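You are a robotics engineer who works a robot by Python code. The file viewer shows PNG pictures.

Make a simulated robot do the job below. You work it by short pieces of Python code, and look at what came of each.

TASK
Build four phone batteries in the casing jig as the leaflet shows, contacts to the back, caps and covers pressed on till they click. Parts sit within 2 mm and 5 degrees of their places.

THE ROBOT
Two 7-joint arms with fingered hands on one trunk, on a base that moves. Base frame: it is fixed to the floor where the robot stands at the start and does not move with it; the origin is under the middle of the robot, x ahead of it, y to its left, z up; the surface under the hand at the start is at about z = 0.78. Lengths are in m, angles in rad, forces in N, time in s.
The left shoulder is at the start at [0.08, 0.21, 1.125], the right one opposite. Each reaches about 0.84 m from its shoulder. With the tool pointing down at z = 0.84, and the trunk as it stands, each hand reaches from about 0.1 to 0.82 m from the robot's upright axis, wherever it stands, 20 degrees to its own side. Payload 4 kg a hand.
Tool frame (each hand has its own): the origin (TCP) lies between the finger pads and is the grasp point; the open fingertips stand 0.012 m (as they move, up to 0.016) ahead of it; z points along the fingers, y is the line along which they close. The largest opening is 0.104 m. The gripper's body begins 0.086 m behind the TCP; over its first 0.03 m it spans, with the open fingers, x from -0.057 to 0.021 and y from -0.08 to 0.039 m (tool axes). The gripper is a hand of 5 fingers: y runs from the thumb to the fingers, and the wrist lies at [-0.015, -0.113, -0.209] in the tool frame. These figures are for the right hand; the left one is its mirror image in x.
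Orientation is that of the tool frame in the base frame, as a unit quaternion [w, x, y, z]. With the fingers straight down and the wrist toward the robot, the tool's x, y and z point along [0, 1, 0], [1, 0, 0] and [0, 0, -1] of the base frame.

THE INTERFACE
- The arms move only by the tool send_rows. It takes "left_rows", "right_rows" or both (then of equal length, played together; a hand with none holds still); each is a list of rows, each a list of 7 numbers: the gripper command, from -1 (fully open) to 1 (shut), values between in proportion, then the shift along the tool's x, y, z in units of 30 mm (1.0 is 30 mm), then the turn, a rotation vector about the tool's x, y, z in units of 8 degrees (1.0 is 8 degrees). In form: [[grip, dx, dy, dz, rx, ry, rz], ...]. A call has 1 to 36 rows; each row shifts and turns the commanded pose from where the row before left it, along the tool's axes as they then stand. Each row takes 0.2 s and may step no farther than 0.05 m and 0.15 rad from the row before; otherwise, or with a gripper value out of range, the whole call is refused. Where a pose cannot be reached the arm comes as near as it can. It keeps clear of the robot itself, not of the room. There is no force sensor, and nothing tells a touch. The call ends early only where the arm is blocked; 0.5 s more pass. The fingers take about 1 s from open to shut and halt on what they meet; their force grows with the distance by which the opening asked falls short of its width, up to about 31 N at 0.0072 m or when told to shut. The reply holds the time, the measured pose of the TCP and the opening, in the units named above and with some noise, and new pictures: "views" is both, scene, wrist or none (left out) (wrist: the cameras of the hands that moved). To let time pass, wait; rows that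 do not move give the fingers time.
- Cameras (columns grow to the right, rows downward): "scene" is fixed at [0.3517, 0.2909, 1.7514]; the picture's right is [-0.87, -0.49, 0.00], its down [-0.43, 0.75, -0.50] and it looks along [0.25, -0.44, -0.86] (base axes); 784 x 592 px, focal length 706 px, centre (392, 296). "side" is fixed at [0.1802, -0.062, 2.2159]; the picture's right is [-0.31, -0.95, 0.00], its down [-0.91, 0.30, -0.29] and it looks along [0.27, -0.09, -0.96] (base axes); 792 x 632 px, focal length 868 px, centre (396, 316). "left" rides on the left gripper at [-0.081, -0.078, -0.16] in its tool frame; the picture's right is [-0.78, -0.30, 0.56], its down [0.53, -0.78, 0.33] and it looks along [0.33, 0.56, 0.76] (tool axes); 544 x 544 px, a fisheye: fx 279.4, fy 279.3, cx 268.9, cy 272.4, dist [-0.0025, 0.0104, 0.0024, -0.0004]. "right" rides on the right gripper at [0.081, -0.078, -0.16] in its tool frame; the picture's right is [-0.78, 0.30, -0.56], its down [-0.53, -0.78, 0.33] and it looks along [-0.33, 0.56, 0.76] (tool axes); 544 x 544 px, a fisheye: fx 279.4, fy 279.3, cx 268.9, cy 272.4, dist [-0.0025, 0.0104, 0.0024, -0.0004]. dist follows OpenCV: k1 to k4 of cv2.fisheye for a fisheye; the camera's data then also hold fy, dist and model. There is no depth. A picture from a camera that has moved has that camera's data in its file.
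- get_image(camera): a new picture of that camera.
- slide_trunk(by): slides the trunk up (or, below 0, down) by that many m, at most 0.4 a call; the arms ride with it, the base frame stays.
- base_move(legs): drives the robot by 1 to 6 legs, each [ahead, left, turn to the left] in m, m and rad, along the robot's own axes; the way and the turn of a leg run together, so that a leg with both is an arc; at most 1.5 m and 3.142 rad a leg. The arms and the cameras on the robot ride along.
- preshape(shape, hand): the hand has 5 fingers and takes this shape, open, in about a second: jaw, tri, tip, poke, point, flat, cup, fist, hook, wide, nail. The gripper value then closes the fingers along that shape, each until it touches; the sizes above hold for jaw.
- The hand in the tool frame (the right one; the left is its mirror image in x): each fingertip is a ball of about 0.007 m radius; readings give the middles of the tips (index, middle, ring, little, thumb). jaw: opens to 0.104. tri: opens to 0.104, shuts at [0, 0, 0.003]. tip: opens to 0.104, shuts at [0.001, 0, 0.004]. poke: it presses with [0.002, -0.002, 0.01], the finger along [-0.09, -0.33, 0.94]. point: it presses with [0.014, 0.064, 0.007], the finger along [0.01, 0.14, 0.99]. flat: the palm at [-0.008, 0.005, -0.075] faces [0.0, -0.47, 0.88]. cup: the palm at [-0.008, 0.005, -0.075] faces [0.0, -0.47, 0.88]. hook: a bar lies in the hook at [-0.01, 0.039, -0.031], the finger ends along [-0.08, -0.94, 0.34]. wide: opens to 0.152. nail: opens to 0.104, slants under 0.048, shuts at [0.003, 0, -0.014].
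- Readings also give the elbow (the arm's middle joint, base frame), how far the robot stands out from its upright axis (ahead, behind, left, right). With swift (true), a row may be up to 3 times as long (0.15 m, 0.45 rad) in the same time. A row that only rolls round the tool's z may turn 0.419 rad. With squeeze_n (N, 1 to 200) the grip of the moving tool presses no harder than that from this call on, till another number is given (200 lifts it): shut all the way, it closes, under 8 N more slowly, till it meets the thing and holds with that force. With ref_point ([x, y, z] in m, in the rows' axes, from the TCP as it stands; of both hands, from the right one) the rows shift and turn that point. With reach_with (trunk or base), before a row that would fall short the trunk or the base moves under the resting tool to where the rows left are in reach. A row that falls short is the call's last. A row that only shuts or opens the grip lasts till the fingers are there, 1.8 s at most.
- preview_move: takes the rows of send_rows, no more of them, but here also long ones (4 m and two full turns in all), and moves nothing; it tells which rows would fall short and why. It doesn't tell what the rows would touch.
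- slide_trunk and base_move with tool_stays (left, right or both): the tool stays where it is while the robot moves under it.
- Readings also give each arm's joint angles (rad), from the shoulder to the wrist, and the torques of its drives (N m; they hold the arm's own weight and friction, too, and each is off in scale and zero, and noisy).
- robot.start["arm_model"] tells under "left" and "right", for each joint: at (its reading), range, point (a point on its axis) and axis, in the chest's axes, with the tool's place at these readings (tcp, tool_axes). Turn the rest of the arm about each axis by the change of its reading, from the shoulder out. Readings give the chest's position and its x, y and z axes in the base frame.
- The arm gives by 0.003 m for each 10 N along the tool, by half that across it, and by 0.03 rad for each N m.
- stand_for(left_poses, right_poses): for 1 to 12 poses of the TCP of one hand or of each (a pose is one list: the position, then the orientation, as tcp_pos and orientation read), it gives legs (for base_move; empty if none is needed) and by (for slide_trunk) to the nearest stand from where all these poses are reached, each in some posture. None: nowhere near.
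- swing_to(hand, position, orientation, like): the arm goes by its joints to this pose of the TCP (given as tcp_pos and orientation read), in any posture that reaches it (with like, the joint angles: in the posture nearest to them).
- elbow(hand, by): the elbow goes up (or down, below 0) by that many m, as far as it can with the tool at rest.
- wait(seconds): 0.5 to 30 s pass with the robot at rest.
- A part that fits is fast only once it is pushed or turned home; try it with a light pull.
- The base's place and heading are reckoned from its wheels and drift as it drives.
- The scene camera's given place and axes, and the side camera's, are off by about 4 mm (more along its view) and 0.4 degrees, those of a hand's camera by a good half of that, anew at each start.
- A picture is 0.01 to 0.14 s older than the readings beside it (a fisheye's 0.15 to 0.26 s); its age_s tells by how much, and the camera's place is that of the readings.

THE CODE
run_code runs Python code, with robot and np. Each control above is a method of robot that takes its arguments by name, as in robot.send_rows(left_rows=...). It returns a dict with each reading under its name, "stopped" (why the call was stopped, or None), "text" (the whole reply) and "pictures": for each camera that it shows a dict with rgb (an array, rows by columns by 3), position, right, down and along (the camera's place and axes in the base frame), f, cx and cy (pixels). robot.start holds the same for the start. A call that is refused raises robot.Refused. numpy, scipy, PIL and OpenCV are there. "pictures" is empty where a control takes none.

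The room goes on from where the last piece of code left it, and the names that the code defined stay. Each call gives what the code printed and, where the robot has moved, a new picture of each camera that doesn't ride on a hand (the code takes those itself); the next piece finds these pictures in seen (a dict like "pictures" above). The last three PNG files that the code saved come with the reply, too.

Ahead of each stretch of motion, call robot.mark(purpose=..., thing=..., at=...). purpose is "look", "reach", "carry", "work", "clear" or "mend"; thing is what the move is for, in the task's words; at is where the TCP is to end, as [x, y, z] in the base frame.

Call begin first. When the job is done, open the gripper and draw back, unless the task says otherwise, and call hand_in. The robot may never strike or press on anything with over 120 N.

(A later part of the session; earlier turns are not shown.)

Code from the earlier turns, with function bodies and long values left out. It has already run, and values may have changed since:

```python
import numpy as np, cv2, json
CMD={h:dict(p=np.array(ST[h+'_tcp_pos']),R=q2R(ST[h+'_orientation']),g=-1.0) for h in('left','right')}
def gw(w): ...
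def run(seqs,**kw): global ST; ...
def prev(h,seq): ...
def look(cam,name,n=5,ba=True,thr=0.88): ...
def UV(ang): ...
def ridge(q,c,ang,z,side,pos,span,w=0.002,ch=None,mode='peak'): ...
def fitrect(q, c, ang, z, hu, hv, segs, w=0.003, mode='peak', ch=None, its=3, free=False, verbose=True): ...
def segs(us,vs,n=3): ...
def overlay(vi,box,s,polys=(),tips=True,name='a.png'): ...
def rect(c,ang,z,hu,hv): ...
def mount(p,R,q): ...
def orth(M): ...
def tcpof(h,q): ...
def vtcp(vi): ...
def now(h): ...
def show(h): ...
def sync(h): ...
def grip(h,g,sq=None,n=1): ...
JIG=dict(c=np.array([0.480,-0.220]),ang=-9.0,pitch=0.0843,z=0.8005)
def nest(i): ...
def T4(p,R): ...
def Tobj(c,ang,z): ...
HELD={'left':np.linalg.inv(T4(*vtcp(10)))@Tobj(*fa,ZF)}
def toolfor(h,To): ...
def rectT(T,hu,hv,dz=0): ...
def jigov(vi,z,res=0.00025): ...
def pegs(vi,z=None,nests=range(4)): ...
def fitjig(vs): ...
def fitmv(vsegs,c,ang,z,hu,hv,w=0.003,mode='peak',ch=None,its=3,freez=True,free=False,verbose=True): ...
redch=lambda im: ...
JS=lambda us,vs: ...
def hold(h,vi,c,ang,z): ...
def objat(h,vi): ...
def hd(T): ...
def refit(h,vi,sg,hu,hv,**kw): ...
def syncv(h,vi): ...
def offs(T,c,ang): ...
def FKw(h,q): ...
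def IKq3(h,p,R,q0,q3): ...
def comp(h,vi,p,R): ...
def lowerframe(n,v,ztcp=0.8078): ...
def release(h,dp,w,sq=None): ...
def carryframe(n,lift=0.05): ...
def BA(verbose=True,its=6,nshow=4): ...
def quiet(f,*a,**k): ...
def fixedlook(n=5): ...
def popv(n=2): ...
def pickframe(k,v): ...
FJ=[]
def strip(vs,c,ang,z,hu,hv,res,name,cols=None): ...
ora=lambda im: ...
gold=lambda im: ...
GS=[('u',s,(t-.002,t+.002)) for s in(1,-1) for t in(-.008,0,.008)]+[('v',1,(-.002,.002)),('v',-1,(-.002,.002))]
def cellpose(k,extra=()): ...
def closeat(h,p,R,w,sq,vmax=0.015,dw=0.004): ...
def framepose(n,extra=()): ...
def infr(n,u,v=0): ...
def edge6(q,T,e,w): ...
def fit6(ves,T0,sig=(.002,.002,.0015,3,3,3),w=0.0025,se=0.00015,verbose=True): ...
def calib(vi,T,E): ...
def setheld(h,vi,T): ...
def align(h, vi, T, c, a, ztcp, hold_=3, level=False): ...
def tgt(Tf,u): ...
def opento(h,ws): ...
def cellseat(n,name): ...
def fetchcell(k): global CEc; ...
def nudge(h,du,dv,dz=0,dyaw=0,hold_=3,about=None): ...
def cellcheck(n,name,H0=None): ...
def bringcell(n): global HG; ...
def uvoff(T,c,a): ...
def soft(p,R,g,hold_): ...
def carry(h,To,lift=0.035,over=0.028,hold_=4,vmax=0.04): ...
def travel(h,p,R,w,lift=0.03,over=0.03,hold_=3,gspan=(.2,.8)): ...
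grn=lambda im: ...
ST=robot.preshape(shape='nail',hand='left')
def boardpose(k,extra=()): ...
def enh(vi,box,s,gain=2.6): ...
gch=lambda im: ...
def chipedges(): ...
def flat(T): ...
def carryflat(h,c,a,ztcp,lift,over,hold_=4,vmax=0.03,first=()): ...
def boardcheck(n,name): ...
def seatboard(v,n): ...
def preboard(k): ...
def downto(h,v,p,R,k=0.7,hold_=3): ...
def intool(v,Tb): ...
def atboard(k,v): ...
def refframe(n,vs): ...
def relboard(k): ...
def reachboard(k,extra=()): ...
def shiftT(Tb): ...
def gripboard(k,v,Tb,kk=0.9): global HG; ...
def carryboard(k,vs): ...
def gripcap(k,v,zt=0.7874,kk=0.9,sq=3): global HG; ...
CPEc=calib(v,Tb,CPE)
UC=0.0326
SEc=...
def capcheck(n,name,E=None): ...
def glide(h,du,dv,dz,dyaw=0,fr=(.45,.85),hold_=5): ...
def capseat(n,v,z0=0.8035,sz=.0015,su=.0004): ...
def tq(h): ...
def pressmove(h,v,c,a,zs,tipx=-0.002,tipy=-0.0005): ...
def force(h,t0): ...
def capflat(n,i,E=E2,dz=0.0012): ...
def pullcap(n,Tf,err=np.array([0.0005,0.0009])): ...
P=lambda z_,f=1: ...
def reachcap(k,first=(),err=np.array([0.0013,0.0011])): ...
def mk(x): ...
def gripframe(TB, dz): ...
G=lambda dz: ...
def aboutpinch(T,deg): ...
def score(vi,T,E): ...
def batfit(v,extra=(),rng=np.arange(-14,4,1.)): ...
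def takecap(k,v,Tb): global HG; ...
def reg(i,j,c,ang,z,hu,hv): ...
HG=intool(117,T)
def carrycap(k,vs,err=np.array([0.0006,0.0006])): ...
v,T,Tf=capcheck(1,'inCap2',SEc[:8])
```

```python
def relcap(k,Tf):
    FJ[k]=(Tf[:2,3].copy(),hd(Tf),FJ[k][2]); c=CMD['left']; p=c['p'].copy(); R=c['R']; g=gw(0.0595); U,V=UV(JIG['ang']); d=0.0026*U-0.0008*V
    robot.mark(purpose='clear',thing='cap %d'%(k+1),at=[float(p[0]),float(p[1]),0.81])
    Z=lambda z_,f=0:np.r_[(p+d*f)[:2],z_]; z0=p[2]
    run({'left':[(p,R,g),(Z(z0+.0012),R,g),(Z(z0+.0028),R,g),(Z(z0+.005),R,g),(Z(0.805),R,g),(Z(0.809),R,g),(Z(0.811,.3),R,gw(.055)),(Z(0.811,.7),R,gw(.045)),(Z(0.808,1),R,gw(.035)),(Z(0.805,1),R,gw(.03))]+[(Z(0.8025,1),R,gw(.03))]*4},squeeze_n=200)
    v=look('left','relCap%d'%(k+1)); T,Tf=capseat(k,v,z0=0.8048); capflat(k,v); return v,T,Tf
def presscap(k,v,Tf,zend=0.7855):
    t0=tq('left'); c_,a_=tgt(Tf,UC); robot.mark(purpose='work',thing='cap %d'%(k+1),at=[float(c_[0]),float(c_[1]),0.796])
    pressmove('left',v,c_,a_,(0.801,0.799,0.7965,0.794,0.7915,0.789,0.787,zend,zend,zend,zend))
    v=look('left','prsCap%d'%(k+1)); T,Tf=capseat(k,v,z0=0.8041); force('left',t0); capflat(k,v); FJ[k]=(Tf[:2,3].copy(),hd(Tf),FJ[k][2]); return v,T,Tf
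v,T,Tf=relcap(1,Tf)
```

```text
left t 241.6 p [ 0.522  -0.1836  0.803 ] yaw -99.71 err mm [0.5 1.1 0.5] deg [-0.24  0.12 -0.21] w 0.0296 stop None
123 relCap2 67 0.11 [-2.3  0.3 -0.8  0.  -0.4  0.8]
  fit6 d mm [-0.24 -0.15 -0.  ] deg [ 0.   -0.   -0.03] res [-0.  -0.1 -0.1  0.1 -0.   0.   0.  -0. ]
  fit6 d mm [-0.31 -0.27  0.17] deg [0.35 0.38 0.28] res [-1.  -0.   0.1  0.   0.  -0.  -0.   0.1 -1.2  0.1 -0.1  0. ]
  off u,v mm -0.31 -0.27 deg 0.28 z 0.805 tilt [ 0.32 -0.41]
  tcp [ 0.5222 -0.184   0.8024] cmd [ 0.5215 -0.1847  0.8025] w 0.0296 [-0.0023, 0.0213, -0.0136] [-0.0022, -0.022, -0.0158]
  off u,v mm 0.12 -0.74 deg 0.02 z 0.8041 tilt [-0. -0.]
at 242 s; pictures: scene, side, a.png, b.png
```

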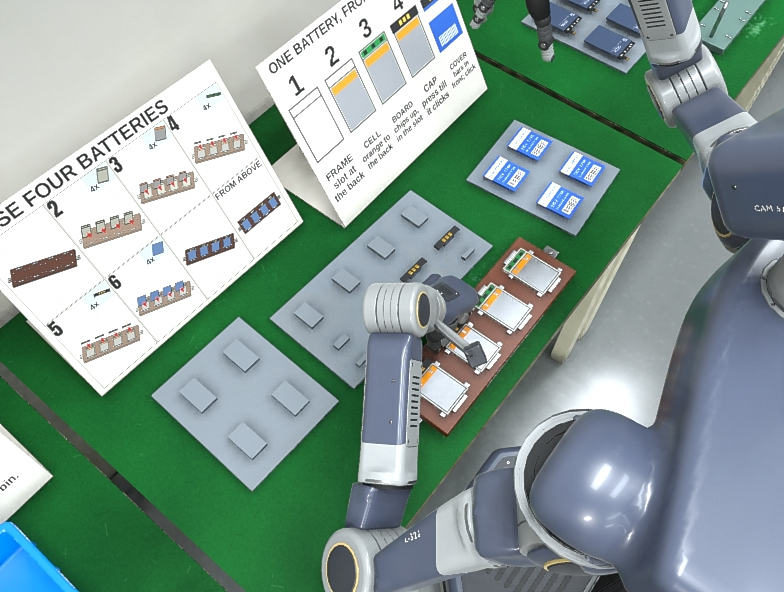

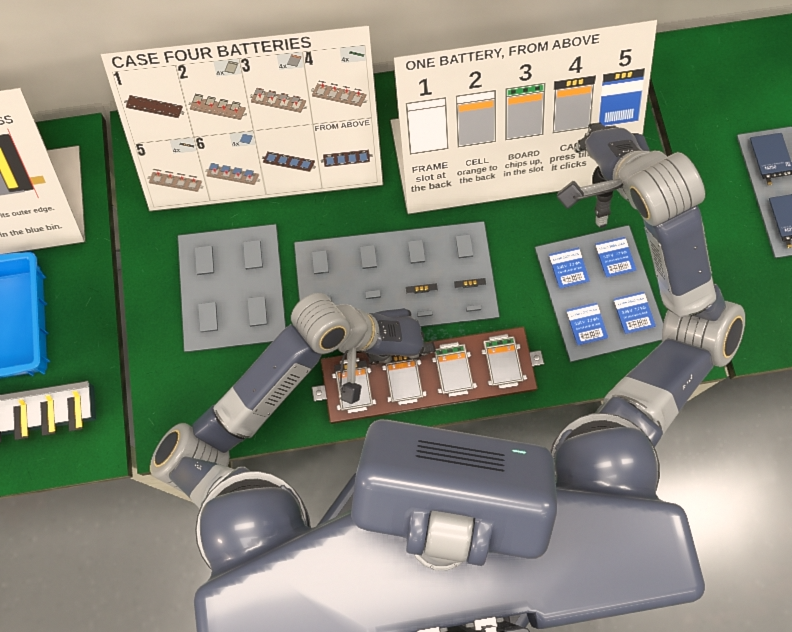

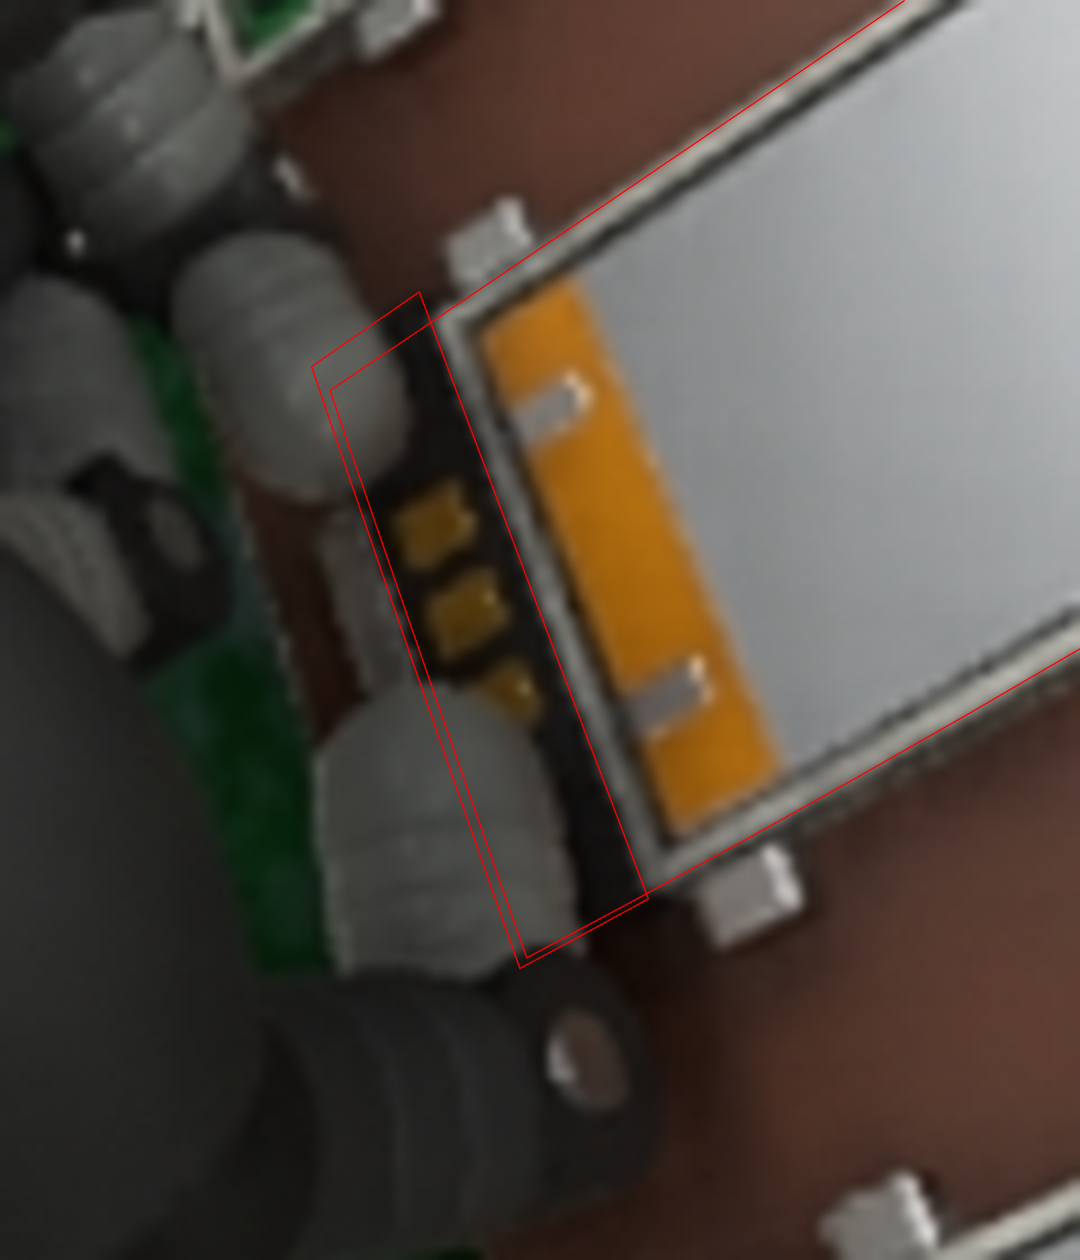

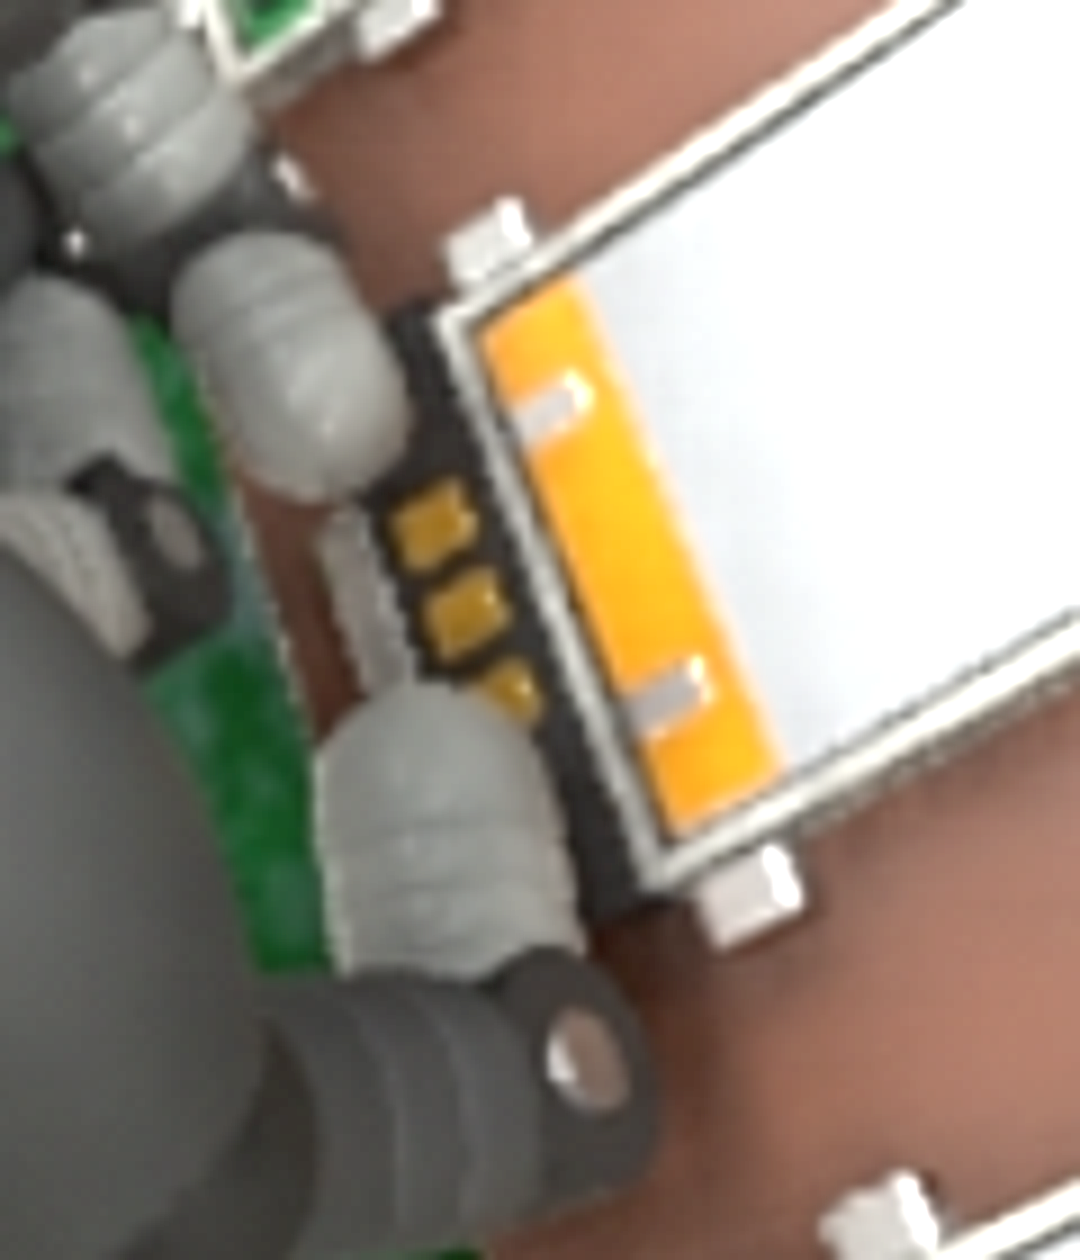

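```python
v,T,Tf=presscap(1,v,Tf)
```

```text
left t 244.0 p [ 0.5213 -0.1866  0.7964] yaw -99.61 err mm [ 0.8 -0.3 10.9] deg [-0.61 -0.01 -0.1 ] w 0.029 stop None
124 prsCap2 59 0.08 [-1.2 -1.8 -0.9  1.1 -0.6  0.8]
  fit6 d mm [ 0.02  0.12 -0.01] deg [ 0.   -0.   -0.09] res [-0.  -0.  -0.1  0.1  0.1  0.1  0.  -0. ]
  fit6 d mm [-0.27 -0.23 -0.19] deg [0.18 1.56 0.11] res [-1.   0.1  0.   0.  -0.1  0.1  0.   0.1 -0.6  0.  -0.2  0.2]
  off u,v mm -0.27 -0.23 deg 0.11 z 0.8039 tilt [ 1.52 -0.43]
  tcp [ 0.5207 -0.1869  0.7955] cmd [ 0.5205 -0.1863  0.7855] w 0.029 [-0.0023, 0.0213, -0.0136] [-0.0018, -0.0227, -0.0144]
  F [  0.4  -1.7 -25.2] Fz only -24.6 res [-0.15  0.14  0.03 -0.08  0.11 -0.06 -0.09]
  off u,v mm -0.4 -0.11 deg 0.24 z 0.8041 tilt [-0. -0.]
at 244 s; pictures: scene, side, a.png, b.png
```

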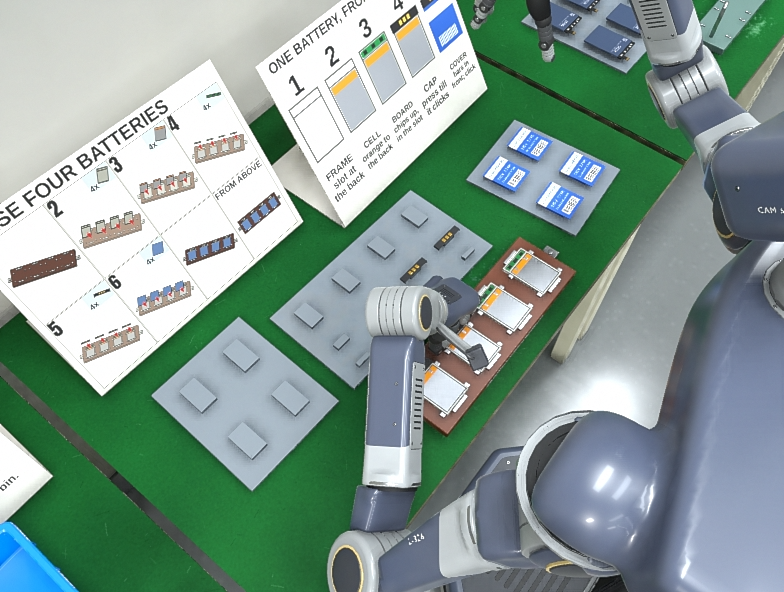

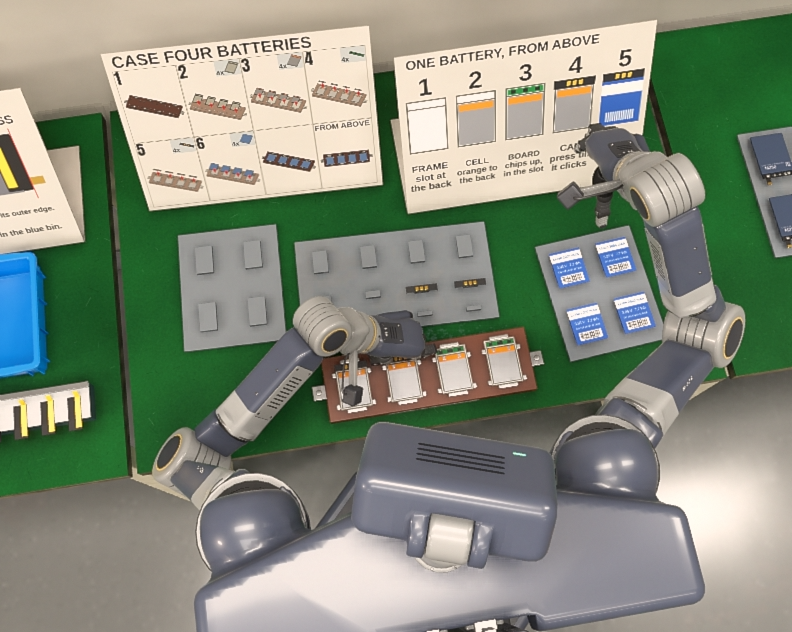

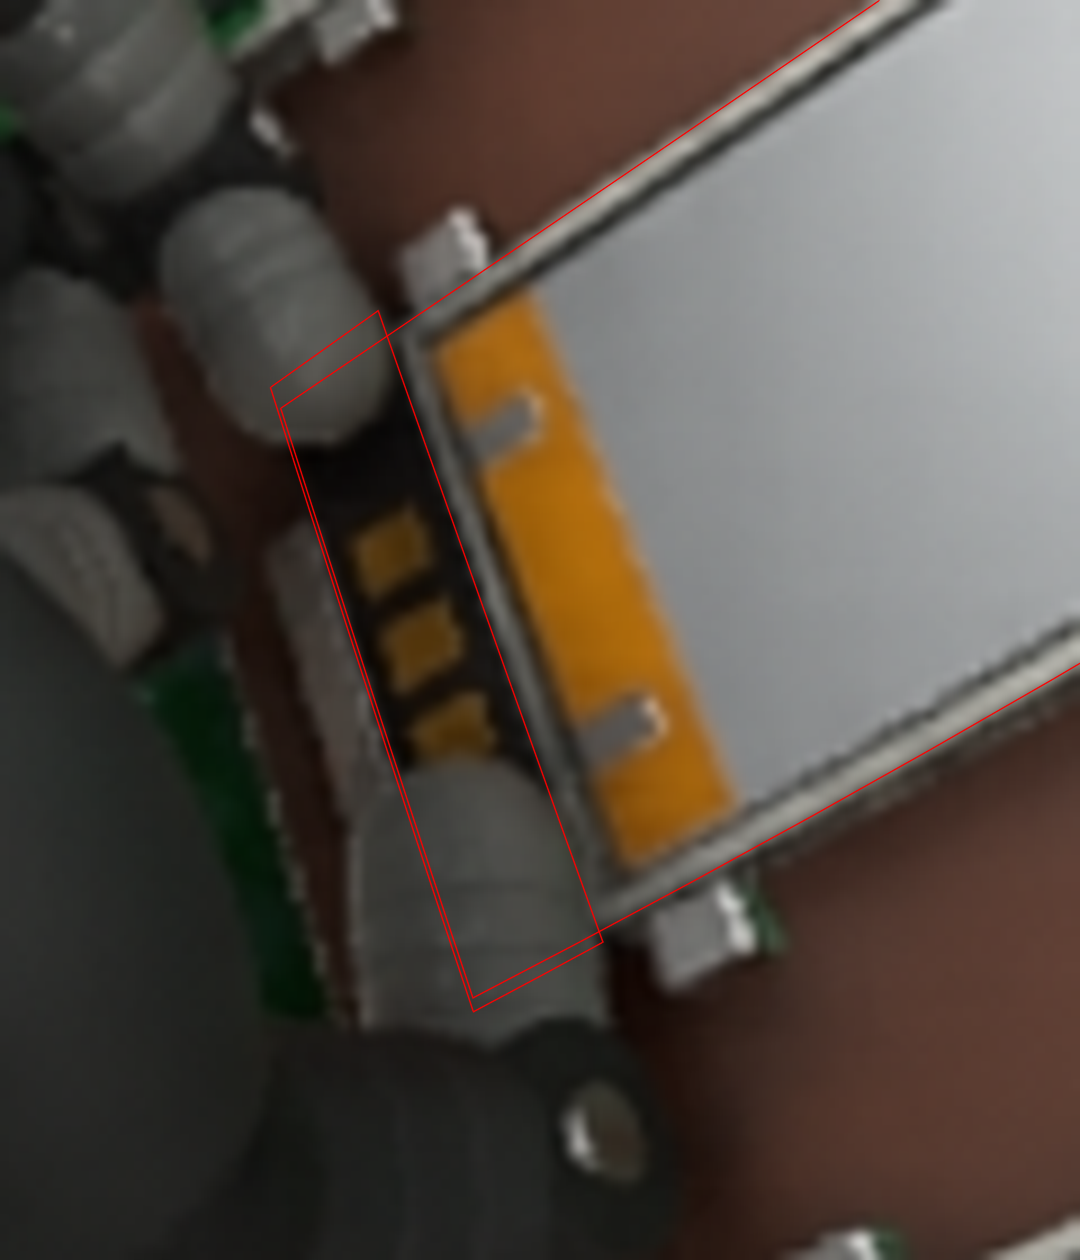

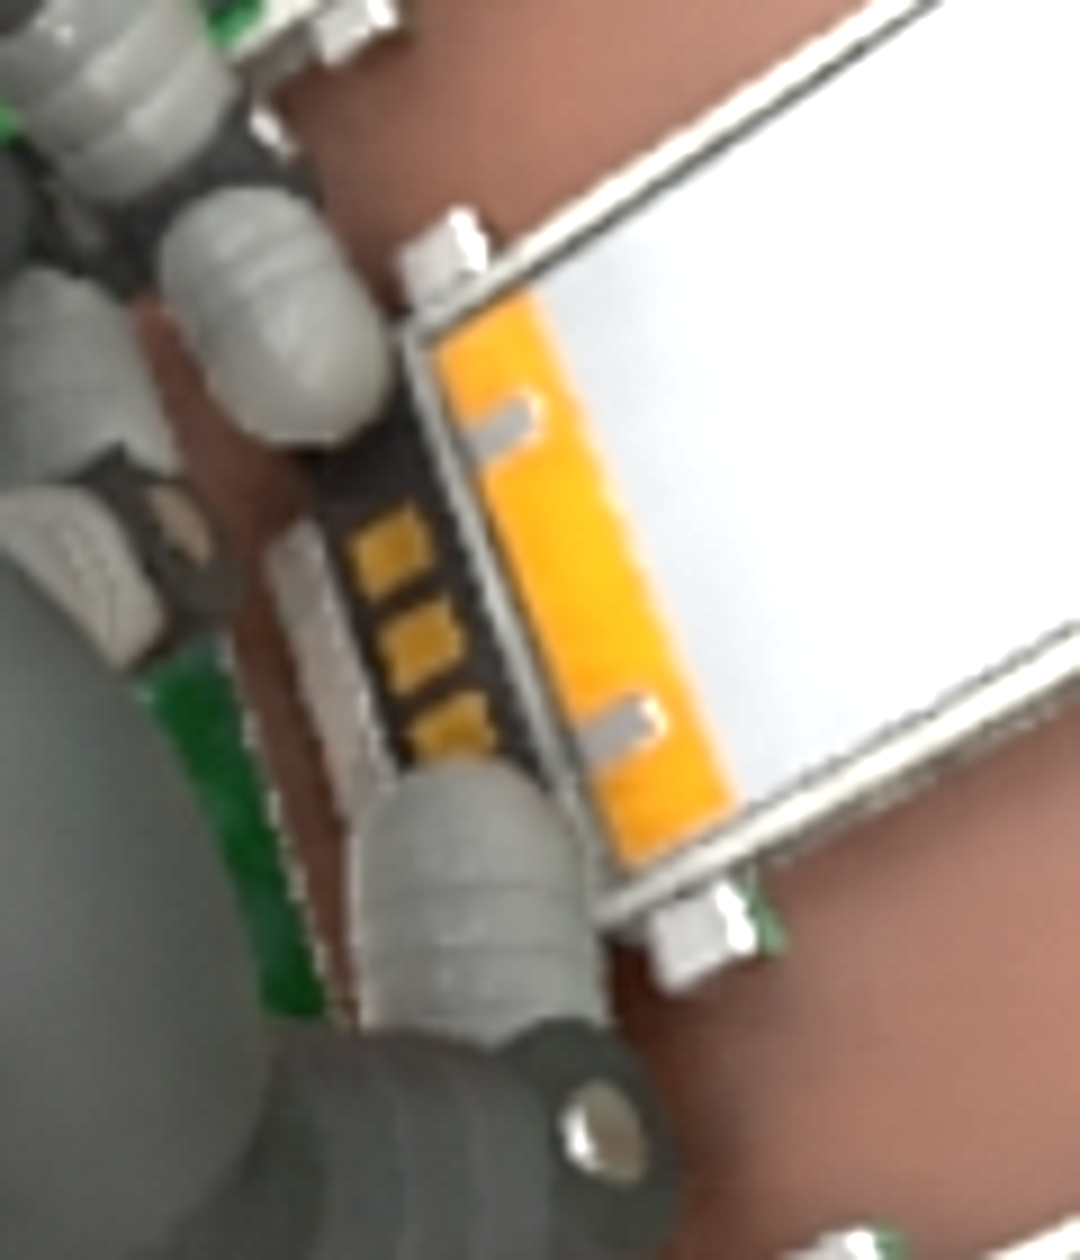

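```python
v,Tb=reachcap(2,first=(0.792,0.799,0.806),err=np.array([0.0010,0.0003]))
def capz(n,vs):
    c1=infr(n,UC); return fitmv([(i,GS) for i in vs],c1[0],c1[1],0.804,0.0033,0.0105,w=0.002,mode='bright',ch=gold,its=4)
capflat(1,v,CPEc)
print('ref cap1 from the like view'); capflat(0,116,CPEc)
```

```text
left t 247.7 p [ 0.6276 -0.2589  0.7925] yaw -101.84 err mm [ 0.7  0.4 -1. ] deg [-0.11  0.19 -0.22] w 0.0622 stop None
125 atCap3 62 0.09 [ 0.1  0.4 -0.4  0.2 -0.6  0.1]
  fit6 d mm [ 0.14  0.1  -0.  ] deg [-0.    0.    0.03] res [-0.1  0.   0.1  0.  -0.1 -0.   0.1 -0.  -0.5  0.1 -0.2  0.1]
  in tool mm [ 1.02  0.39 -3.3 ] yaw 0.25 tcp [ 0.627  -0.2592  0.7925] w 0.0622
  off u,v mm -0.32 -0.29 deg -0.01 z 0.8041 tilt [-0. -0.]
ref cap1 from the like view
  off u,v mm -0.51 0.08 deg 0.29 z 0.8041 tilt [-0. -0.]
at 248 s; pictures: scene, side, a.png
```

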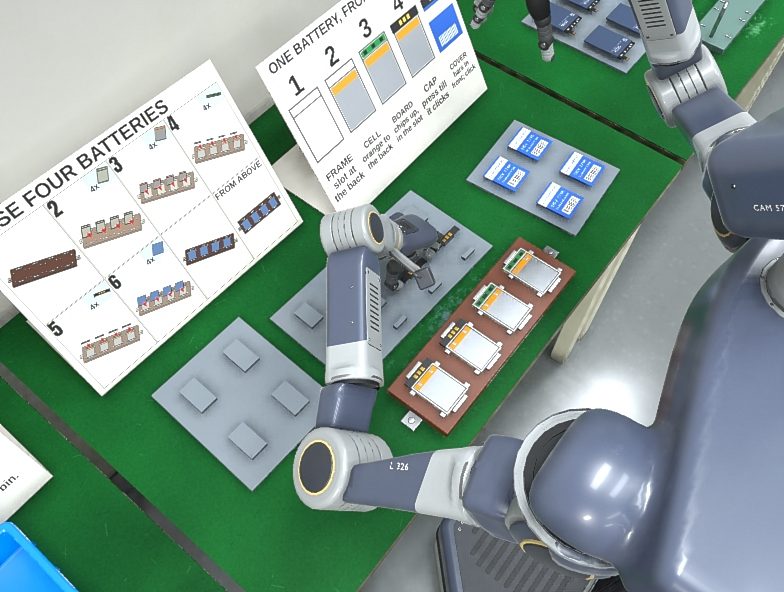

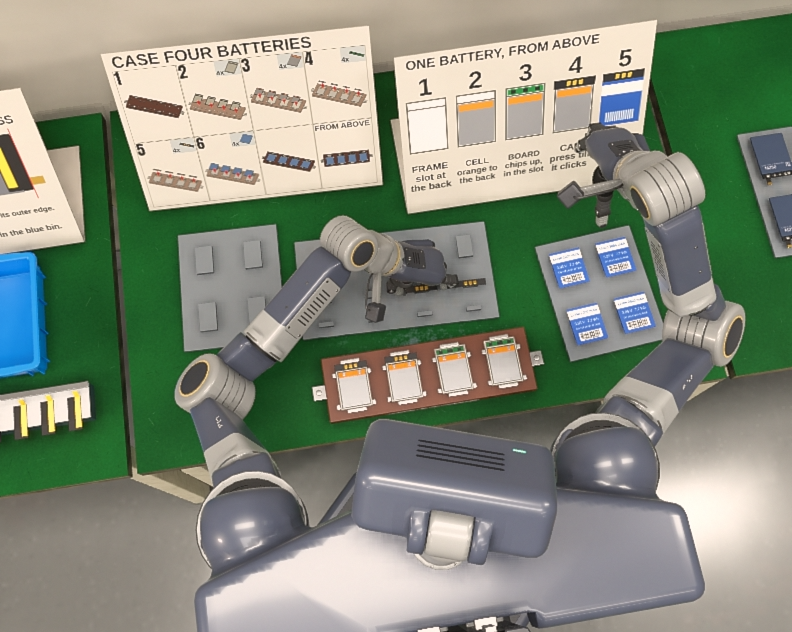

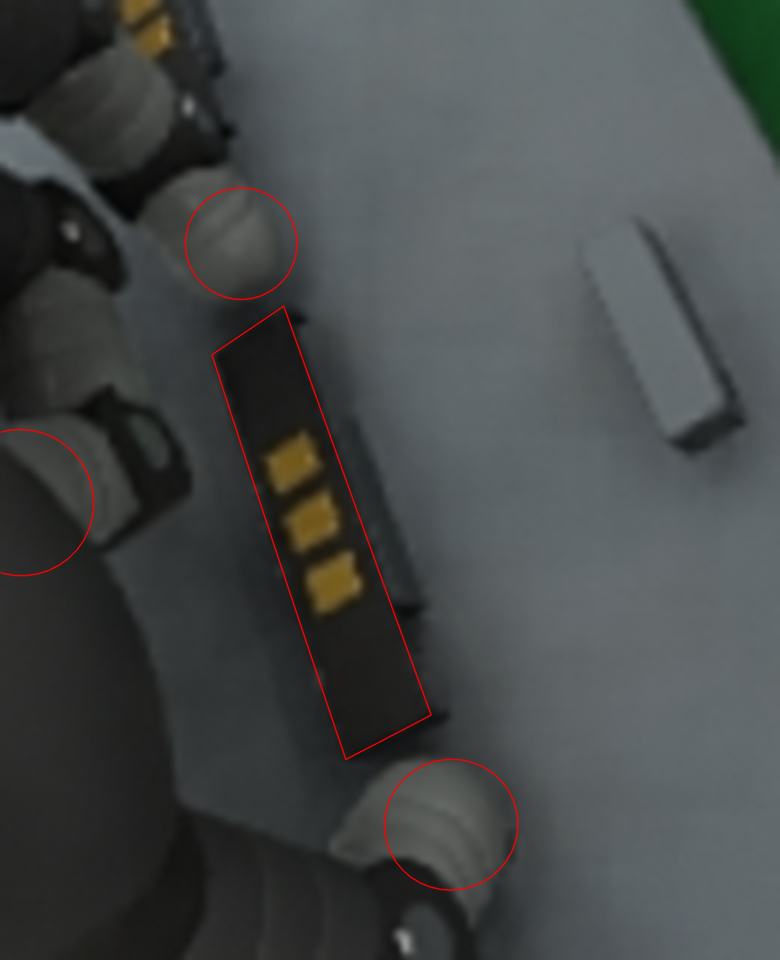

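```python
def takecap(k,v,Tb):
    global HG
    v=gripcap(k,v,zt=0.7877); T=fit6([(v,CPEc)],Tb,sig=(.00012,.0015,.0015,1,1,1),se=0.0001); HG=intool(v,T); HELD['left']=HG; print(ST['left_fingertips'][0],ST['left_fingertips'][4])
    overlay(v,(215,235,345,395),6,[rectT(T,.0058,.0273)]); return v
v=takecap(2,v,Tb)
```

```text
left t 250.1 p [ 0.6281 -0.2568  0.7881] yaw -101.70 err mm [ 0.1  2.1 -0.7] deg [-0.06  0.31 -0.08] w 0.0568 stop None
126 gripCap3 62 0.08 [ 1.2 -0.8  2.6 -0.8 -0.7 -0. ]
  fit6 d mm [0.01 1.09 0.16] deg [-0.82  0.89 -0.29] res [-0.   0.1  0.1 -0.  -0.1  0.  -0.   0.1 -0.3  0.  -0.   0.2]
  in tool mm [ 0.11  0.85 -6.99] yaw -0.05 tcp [ 0.6282 -0.2579  0.7889] w 0.0568
[-0.0004, 0.033, -0.0064] [0.0004, -0.0344, -0.0081]
at 250 s; pictures: scene, side, a.png
```

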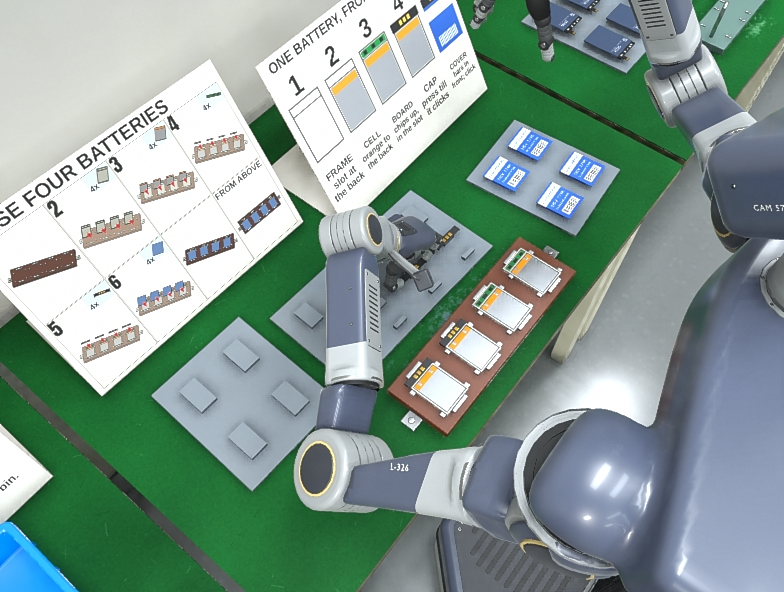

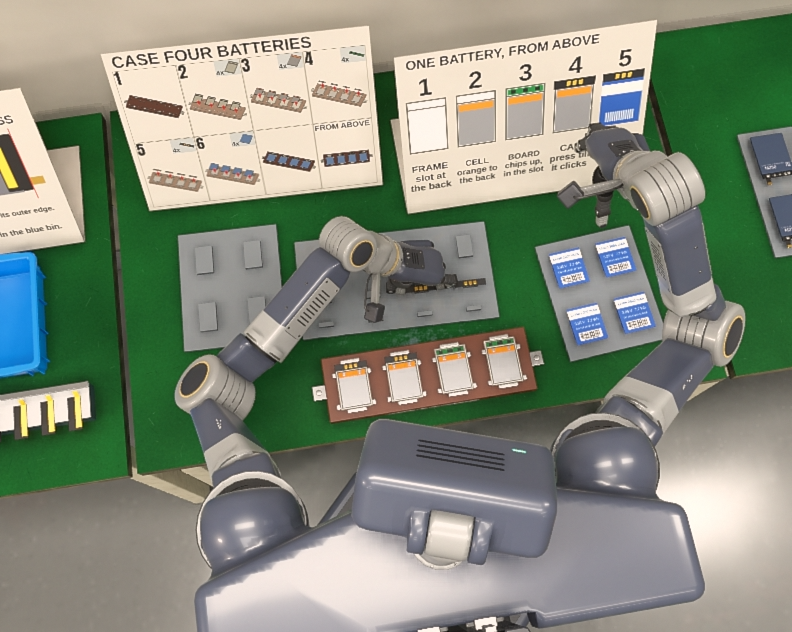

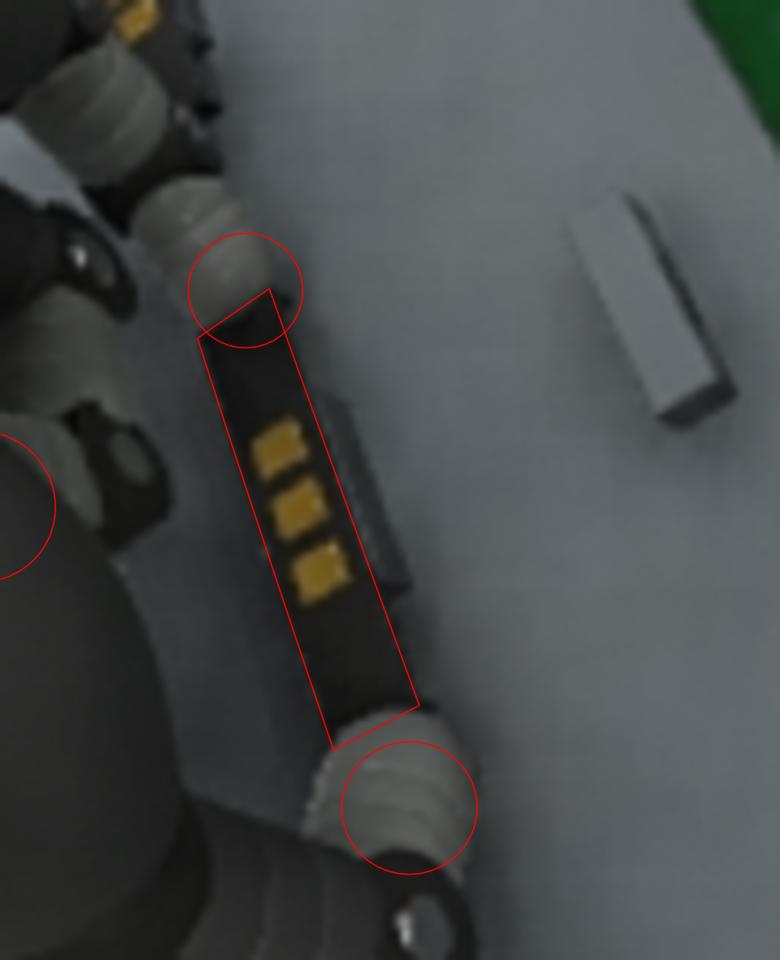

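```python
def carrycap(k,vs,err=np.array([0.0008,0.0003])):
    if vs: refframe(k,vs)
    c,a,z=infr(k,UC); robot.mark(purpose='carry',thing='cap %d'%(k+1),at=[float(c[0]),float(c[1]),0.798])
    carryflat('left',c-err,a,0.8104+HG[2,3],0.032,0.022,hold_=7,first=(0.0012,0.003,0.005))
    r=capcheck(k,'hovCap%d'%(k+1)); FJ[k]=(r[2][:2,3].copy(),hd(r[2]),FJ[k][2]); return r
v,T,Tf=carrycap(2,(73,76,78))
print('cap2 seen from here / cap1 from the like view'); capflat(1,v,CPEc); capflat(0,120,CPEc)
```

```text
fit6 d mm [ 0.15  0.36 -0.04] deg [ 0.   0.  -0.1] res [-0.2 -0.3 -0.2  0.   0.1  0.1  0.2  0.2  0.3  0.1  0.1 -0.  -0.1 -0.  -0.1 -0.1 -0.1  0.   0.1  0.   0.1  0.1 -0.   0.  -0.1 -0.2 -0.1 -0.1 -0.   0.  -0.1  0.1  0.1]
2 (array([ 0.47414376, -0.2635551 ]), np.float64(-8.610551889174765), 0.8029)
left t 254.3 p [ 0.5072 -0.2666  0.8027] yaw -98.34 err mm [ 1.6  1.3 -0.7] deg [0.03 0.06 0.22] w 0.0556 stop None
127 hovCap3 50 0.09 [ 0.2  0.  -0.1  0.4 -0.8  0.3]
  fit6 d mm [ 0.11 -0.03  0.85] deg [0.43 2.75 0.12] res [-0.1  0.1  0.1  0.  -0.1  0.   0.   0.2 -0.2  0.  -0.3  0.2]
  fit6 d mm [-0.34 -0.26 -0.02] deg [ 0.    0.   -0.01] res [-0.1 -0.1 -0.1 -0.1 -0.1 -0.1  0.1  0.1  0.1  0.4  0.2]
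  off u,v mm 0.52 0.64 deg 0.32 z 0.8103 tilt [ 3.51 -0.28]
  tcp [ 0.5065 -0.2672  0.8025] cmd [ 0.5056 -0.2679  0.8034] w 0.0556
cap2 seen from here / cap1 from the like view
  off u,v mm -0.62 -0.13 deg 0.22 z 0.8041 tilt [0. 0.]
  off u,v mm -0.14 0.07 deg 0.08 z 0.8041 tilt [0. 0.]
at 254 s; pictures: scene, side, a.png, b.png
```

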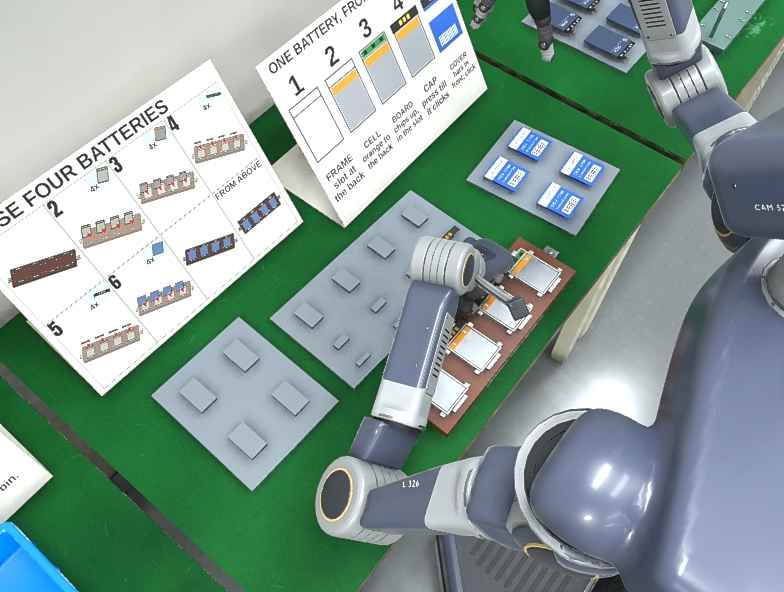

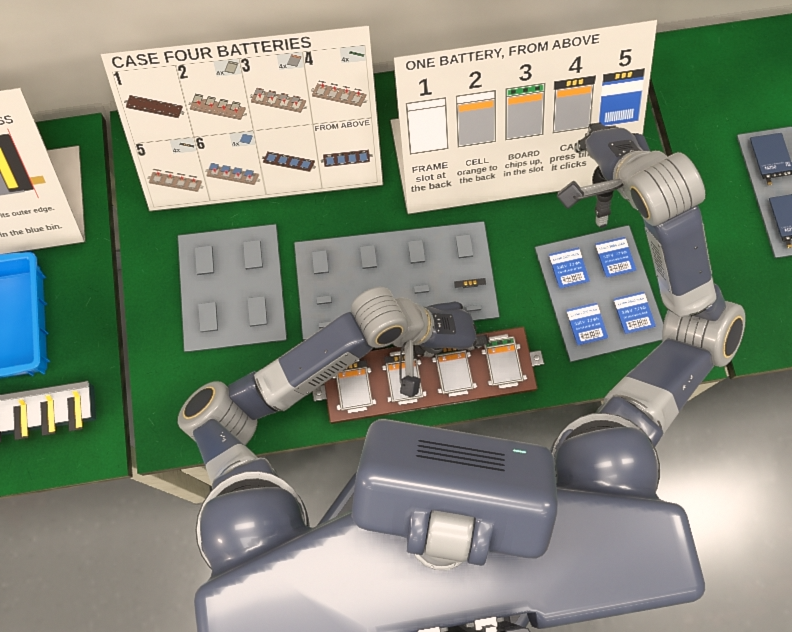

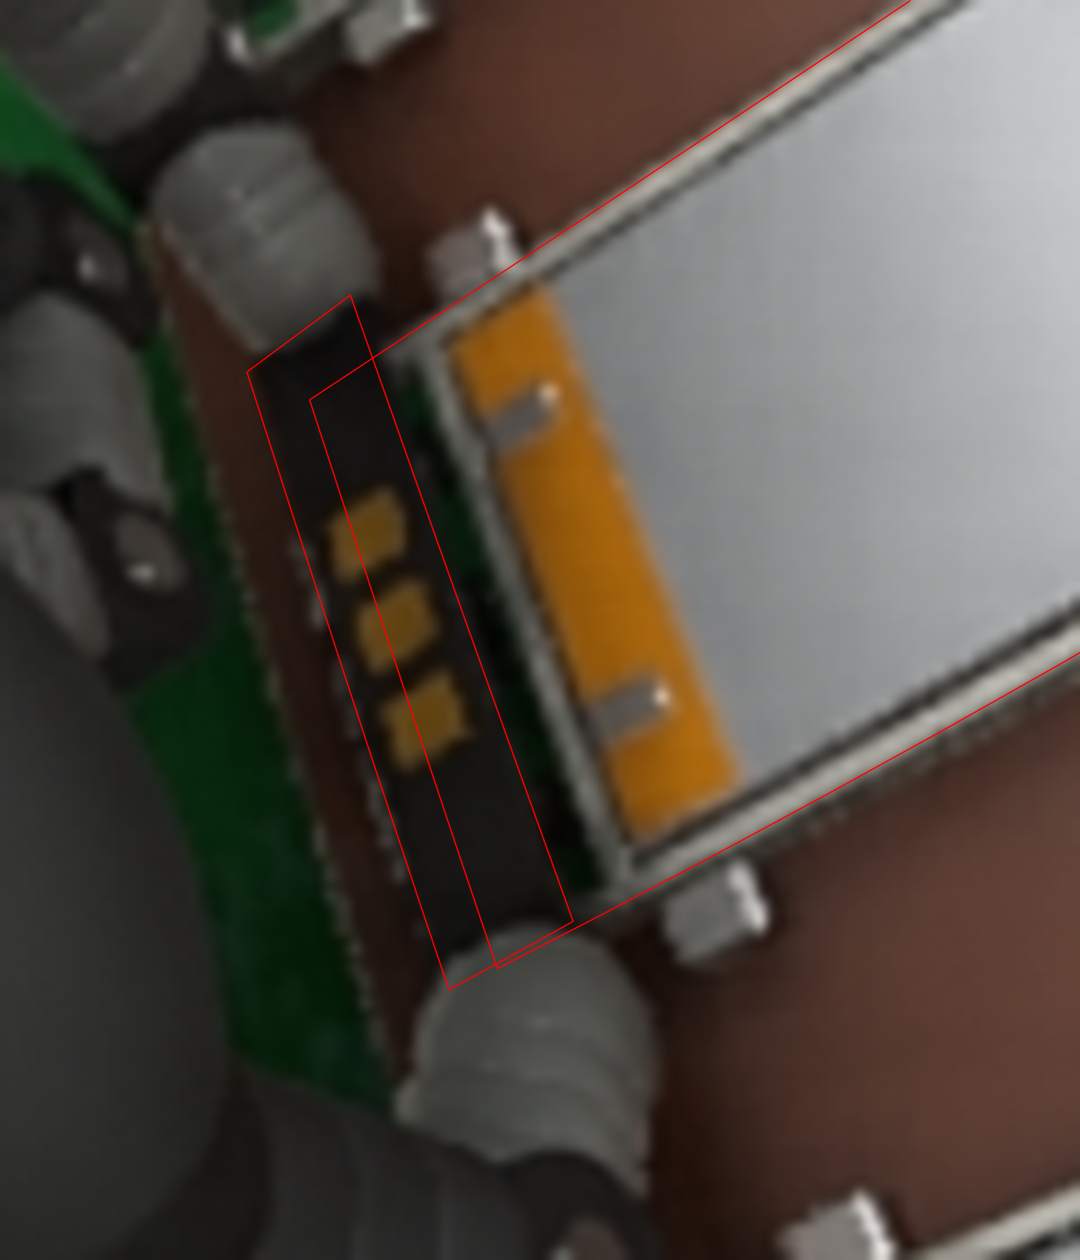

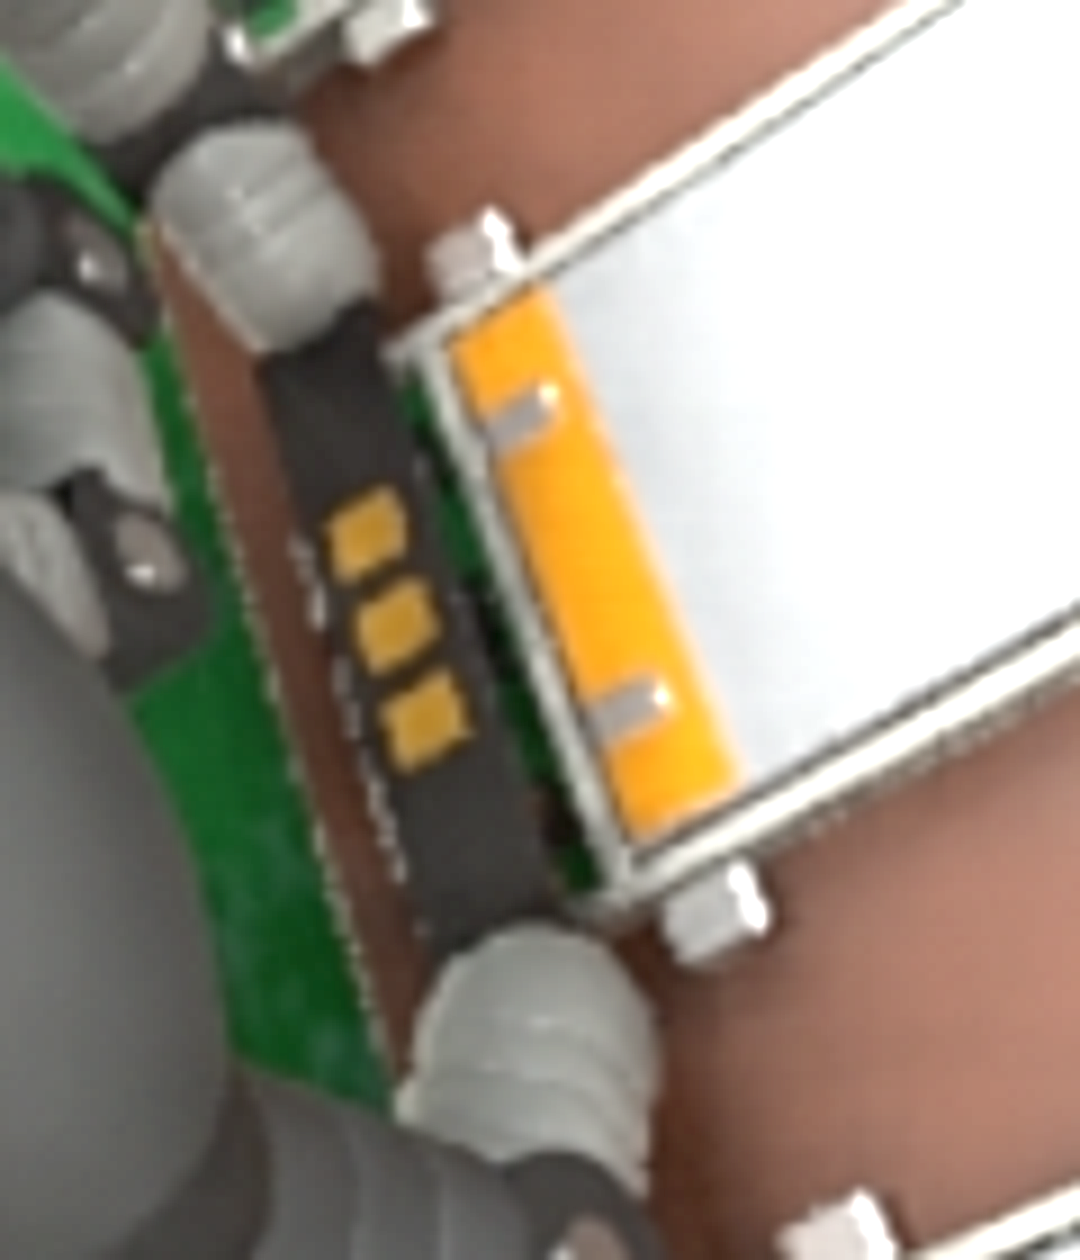

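```python
HG=HELD['left'].copy()
glide('left',-0.0004,-0.0006,-0.0020,-0.1)
v,T,Tf=capcheck(2,'lowCap3')
```

```text
left t 255.6 p [ 0.5065 -0.2687  0.8022] yaw -98.37 err mm [ 1.4 -0.3  0.7] deg [0.03 0.08 0.29] w 0.0556 stop None
128 lowCap3 51 0.11 [-1.2 -0.3  0.1  1.1  1.1  0.1]
  fit6 d mm [-0.01  0.16  0.43] deg [ 0.08 -1.17 -0.37] res [-0.   0.1  0.1 -0.  -0.1  0.  -0.   0.1 -0.  -0.1  0.   0. ]
  fit6 d mm [ 0.15  0.01 -0.02] deg [0.   0.   0.05] res [-0.1 -0.1 -0.1 -0.1 -0.1 -0.1  0.1  0.1  0.   0.2  0.1]
  off u,v mm 0.57 0.52 deg -0.08 z 0.8094 tilt [ 2.32 -0.23]
  tcp [ 0.5066 -0.2675  0.8011] cmd [ 0.5051 -0.2684  0.8014] w 0.0556
at 256 s; pictures: scene, side, a.png, b.png
```

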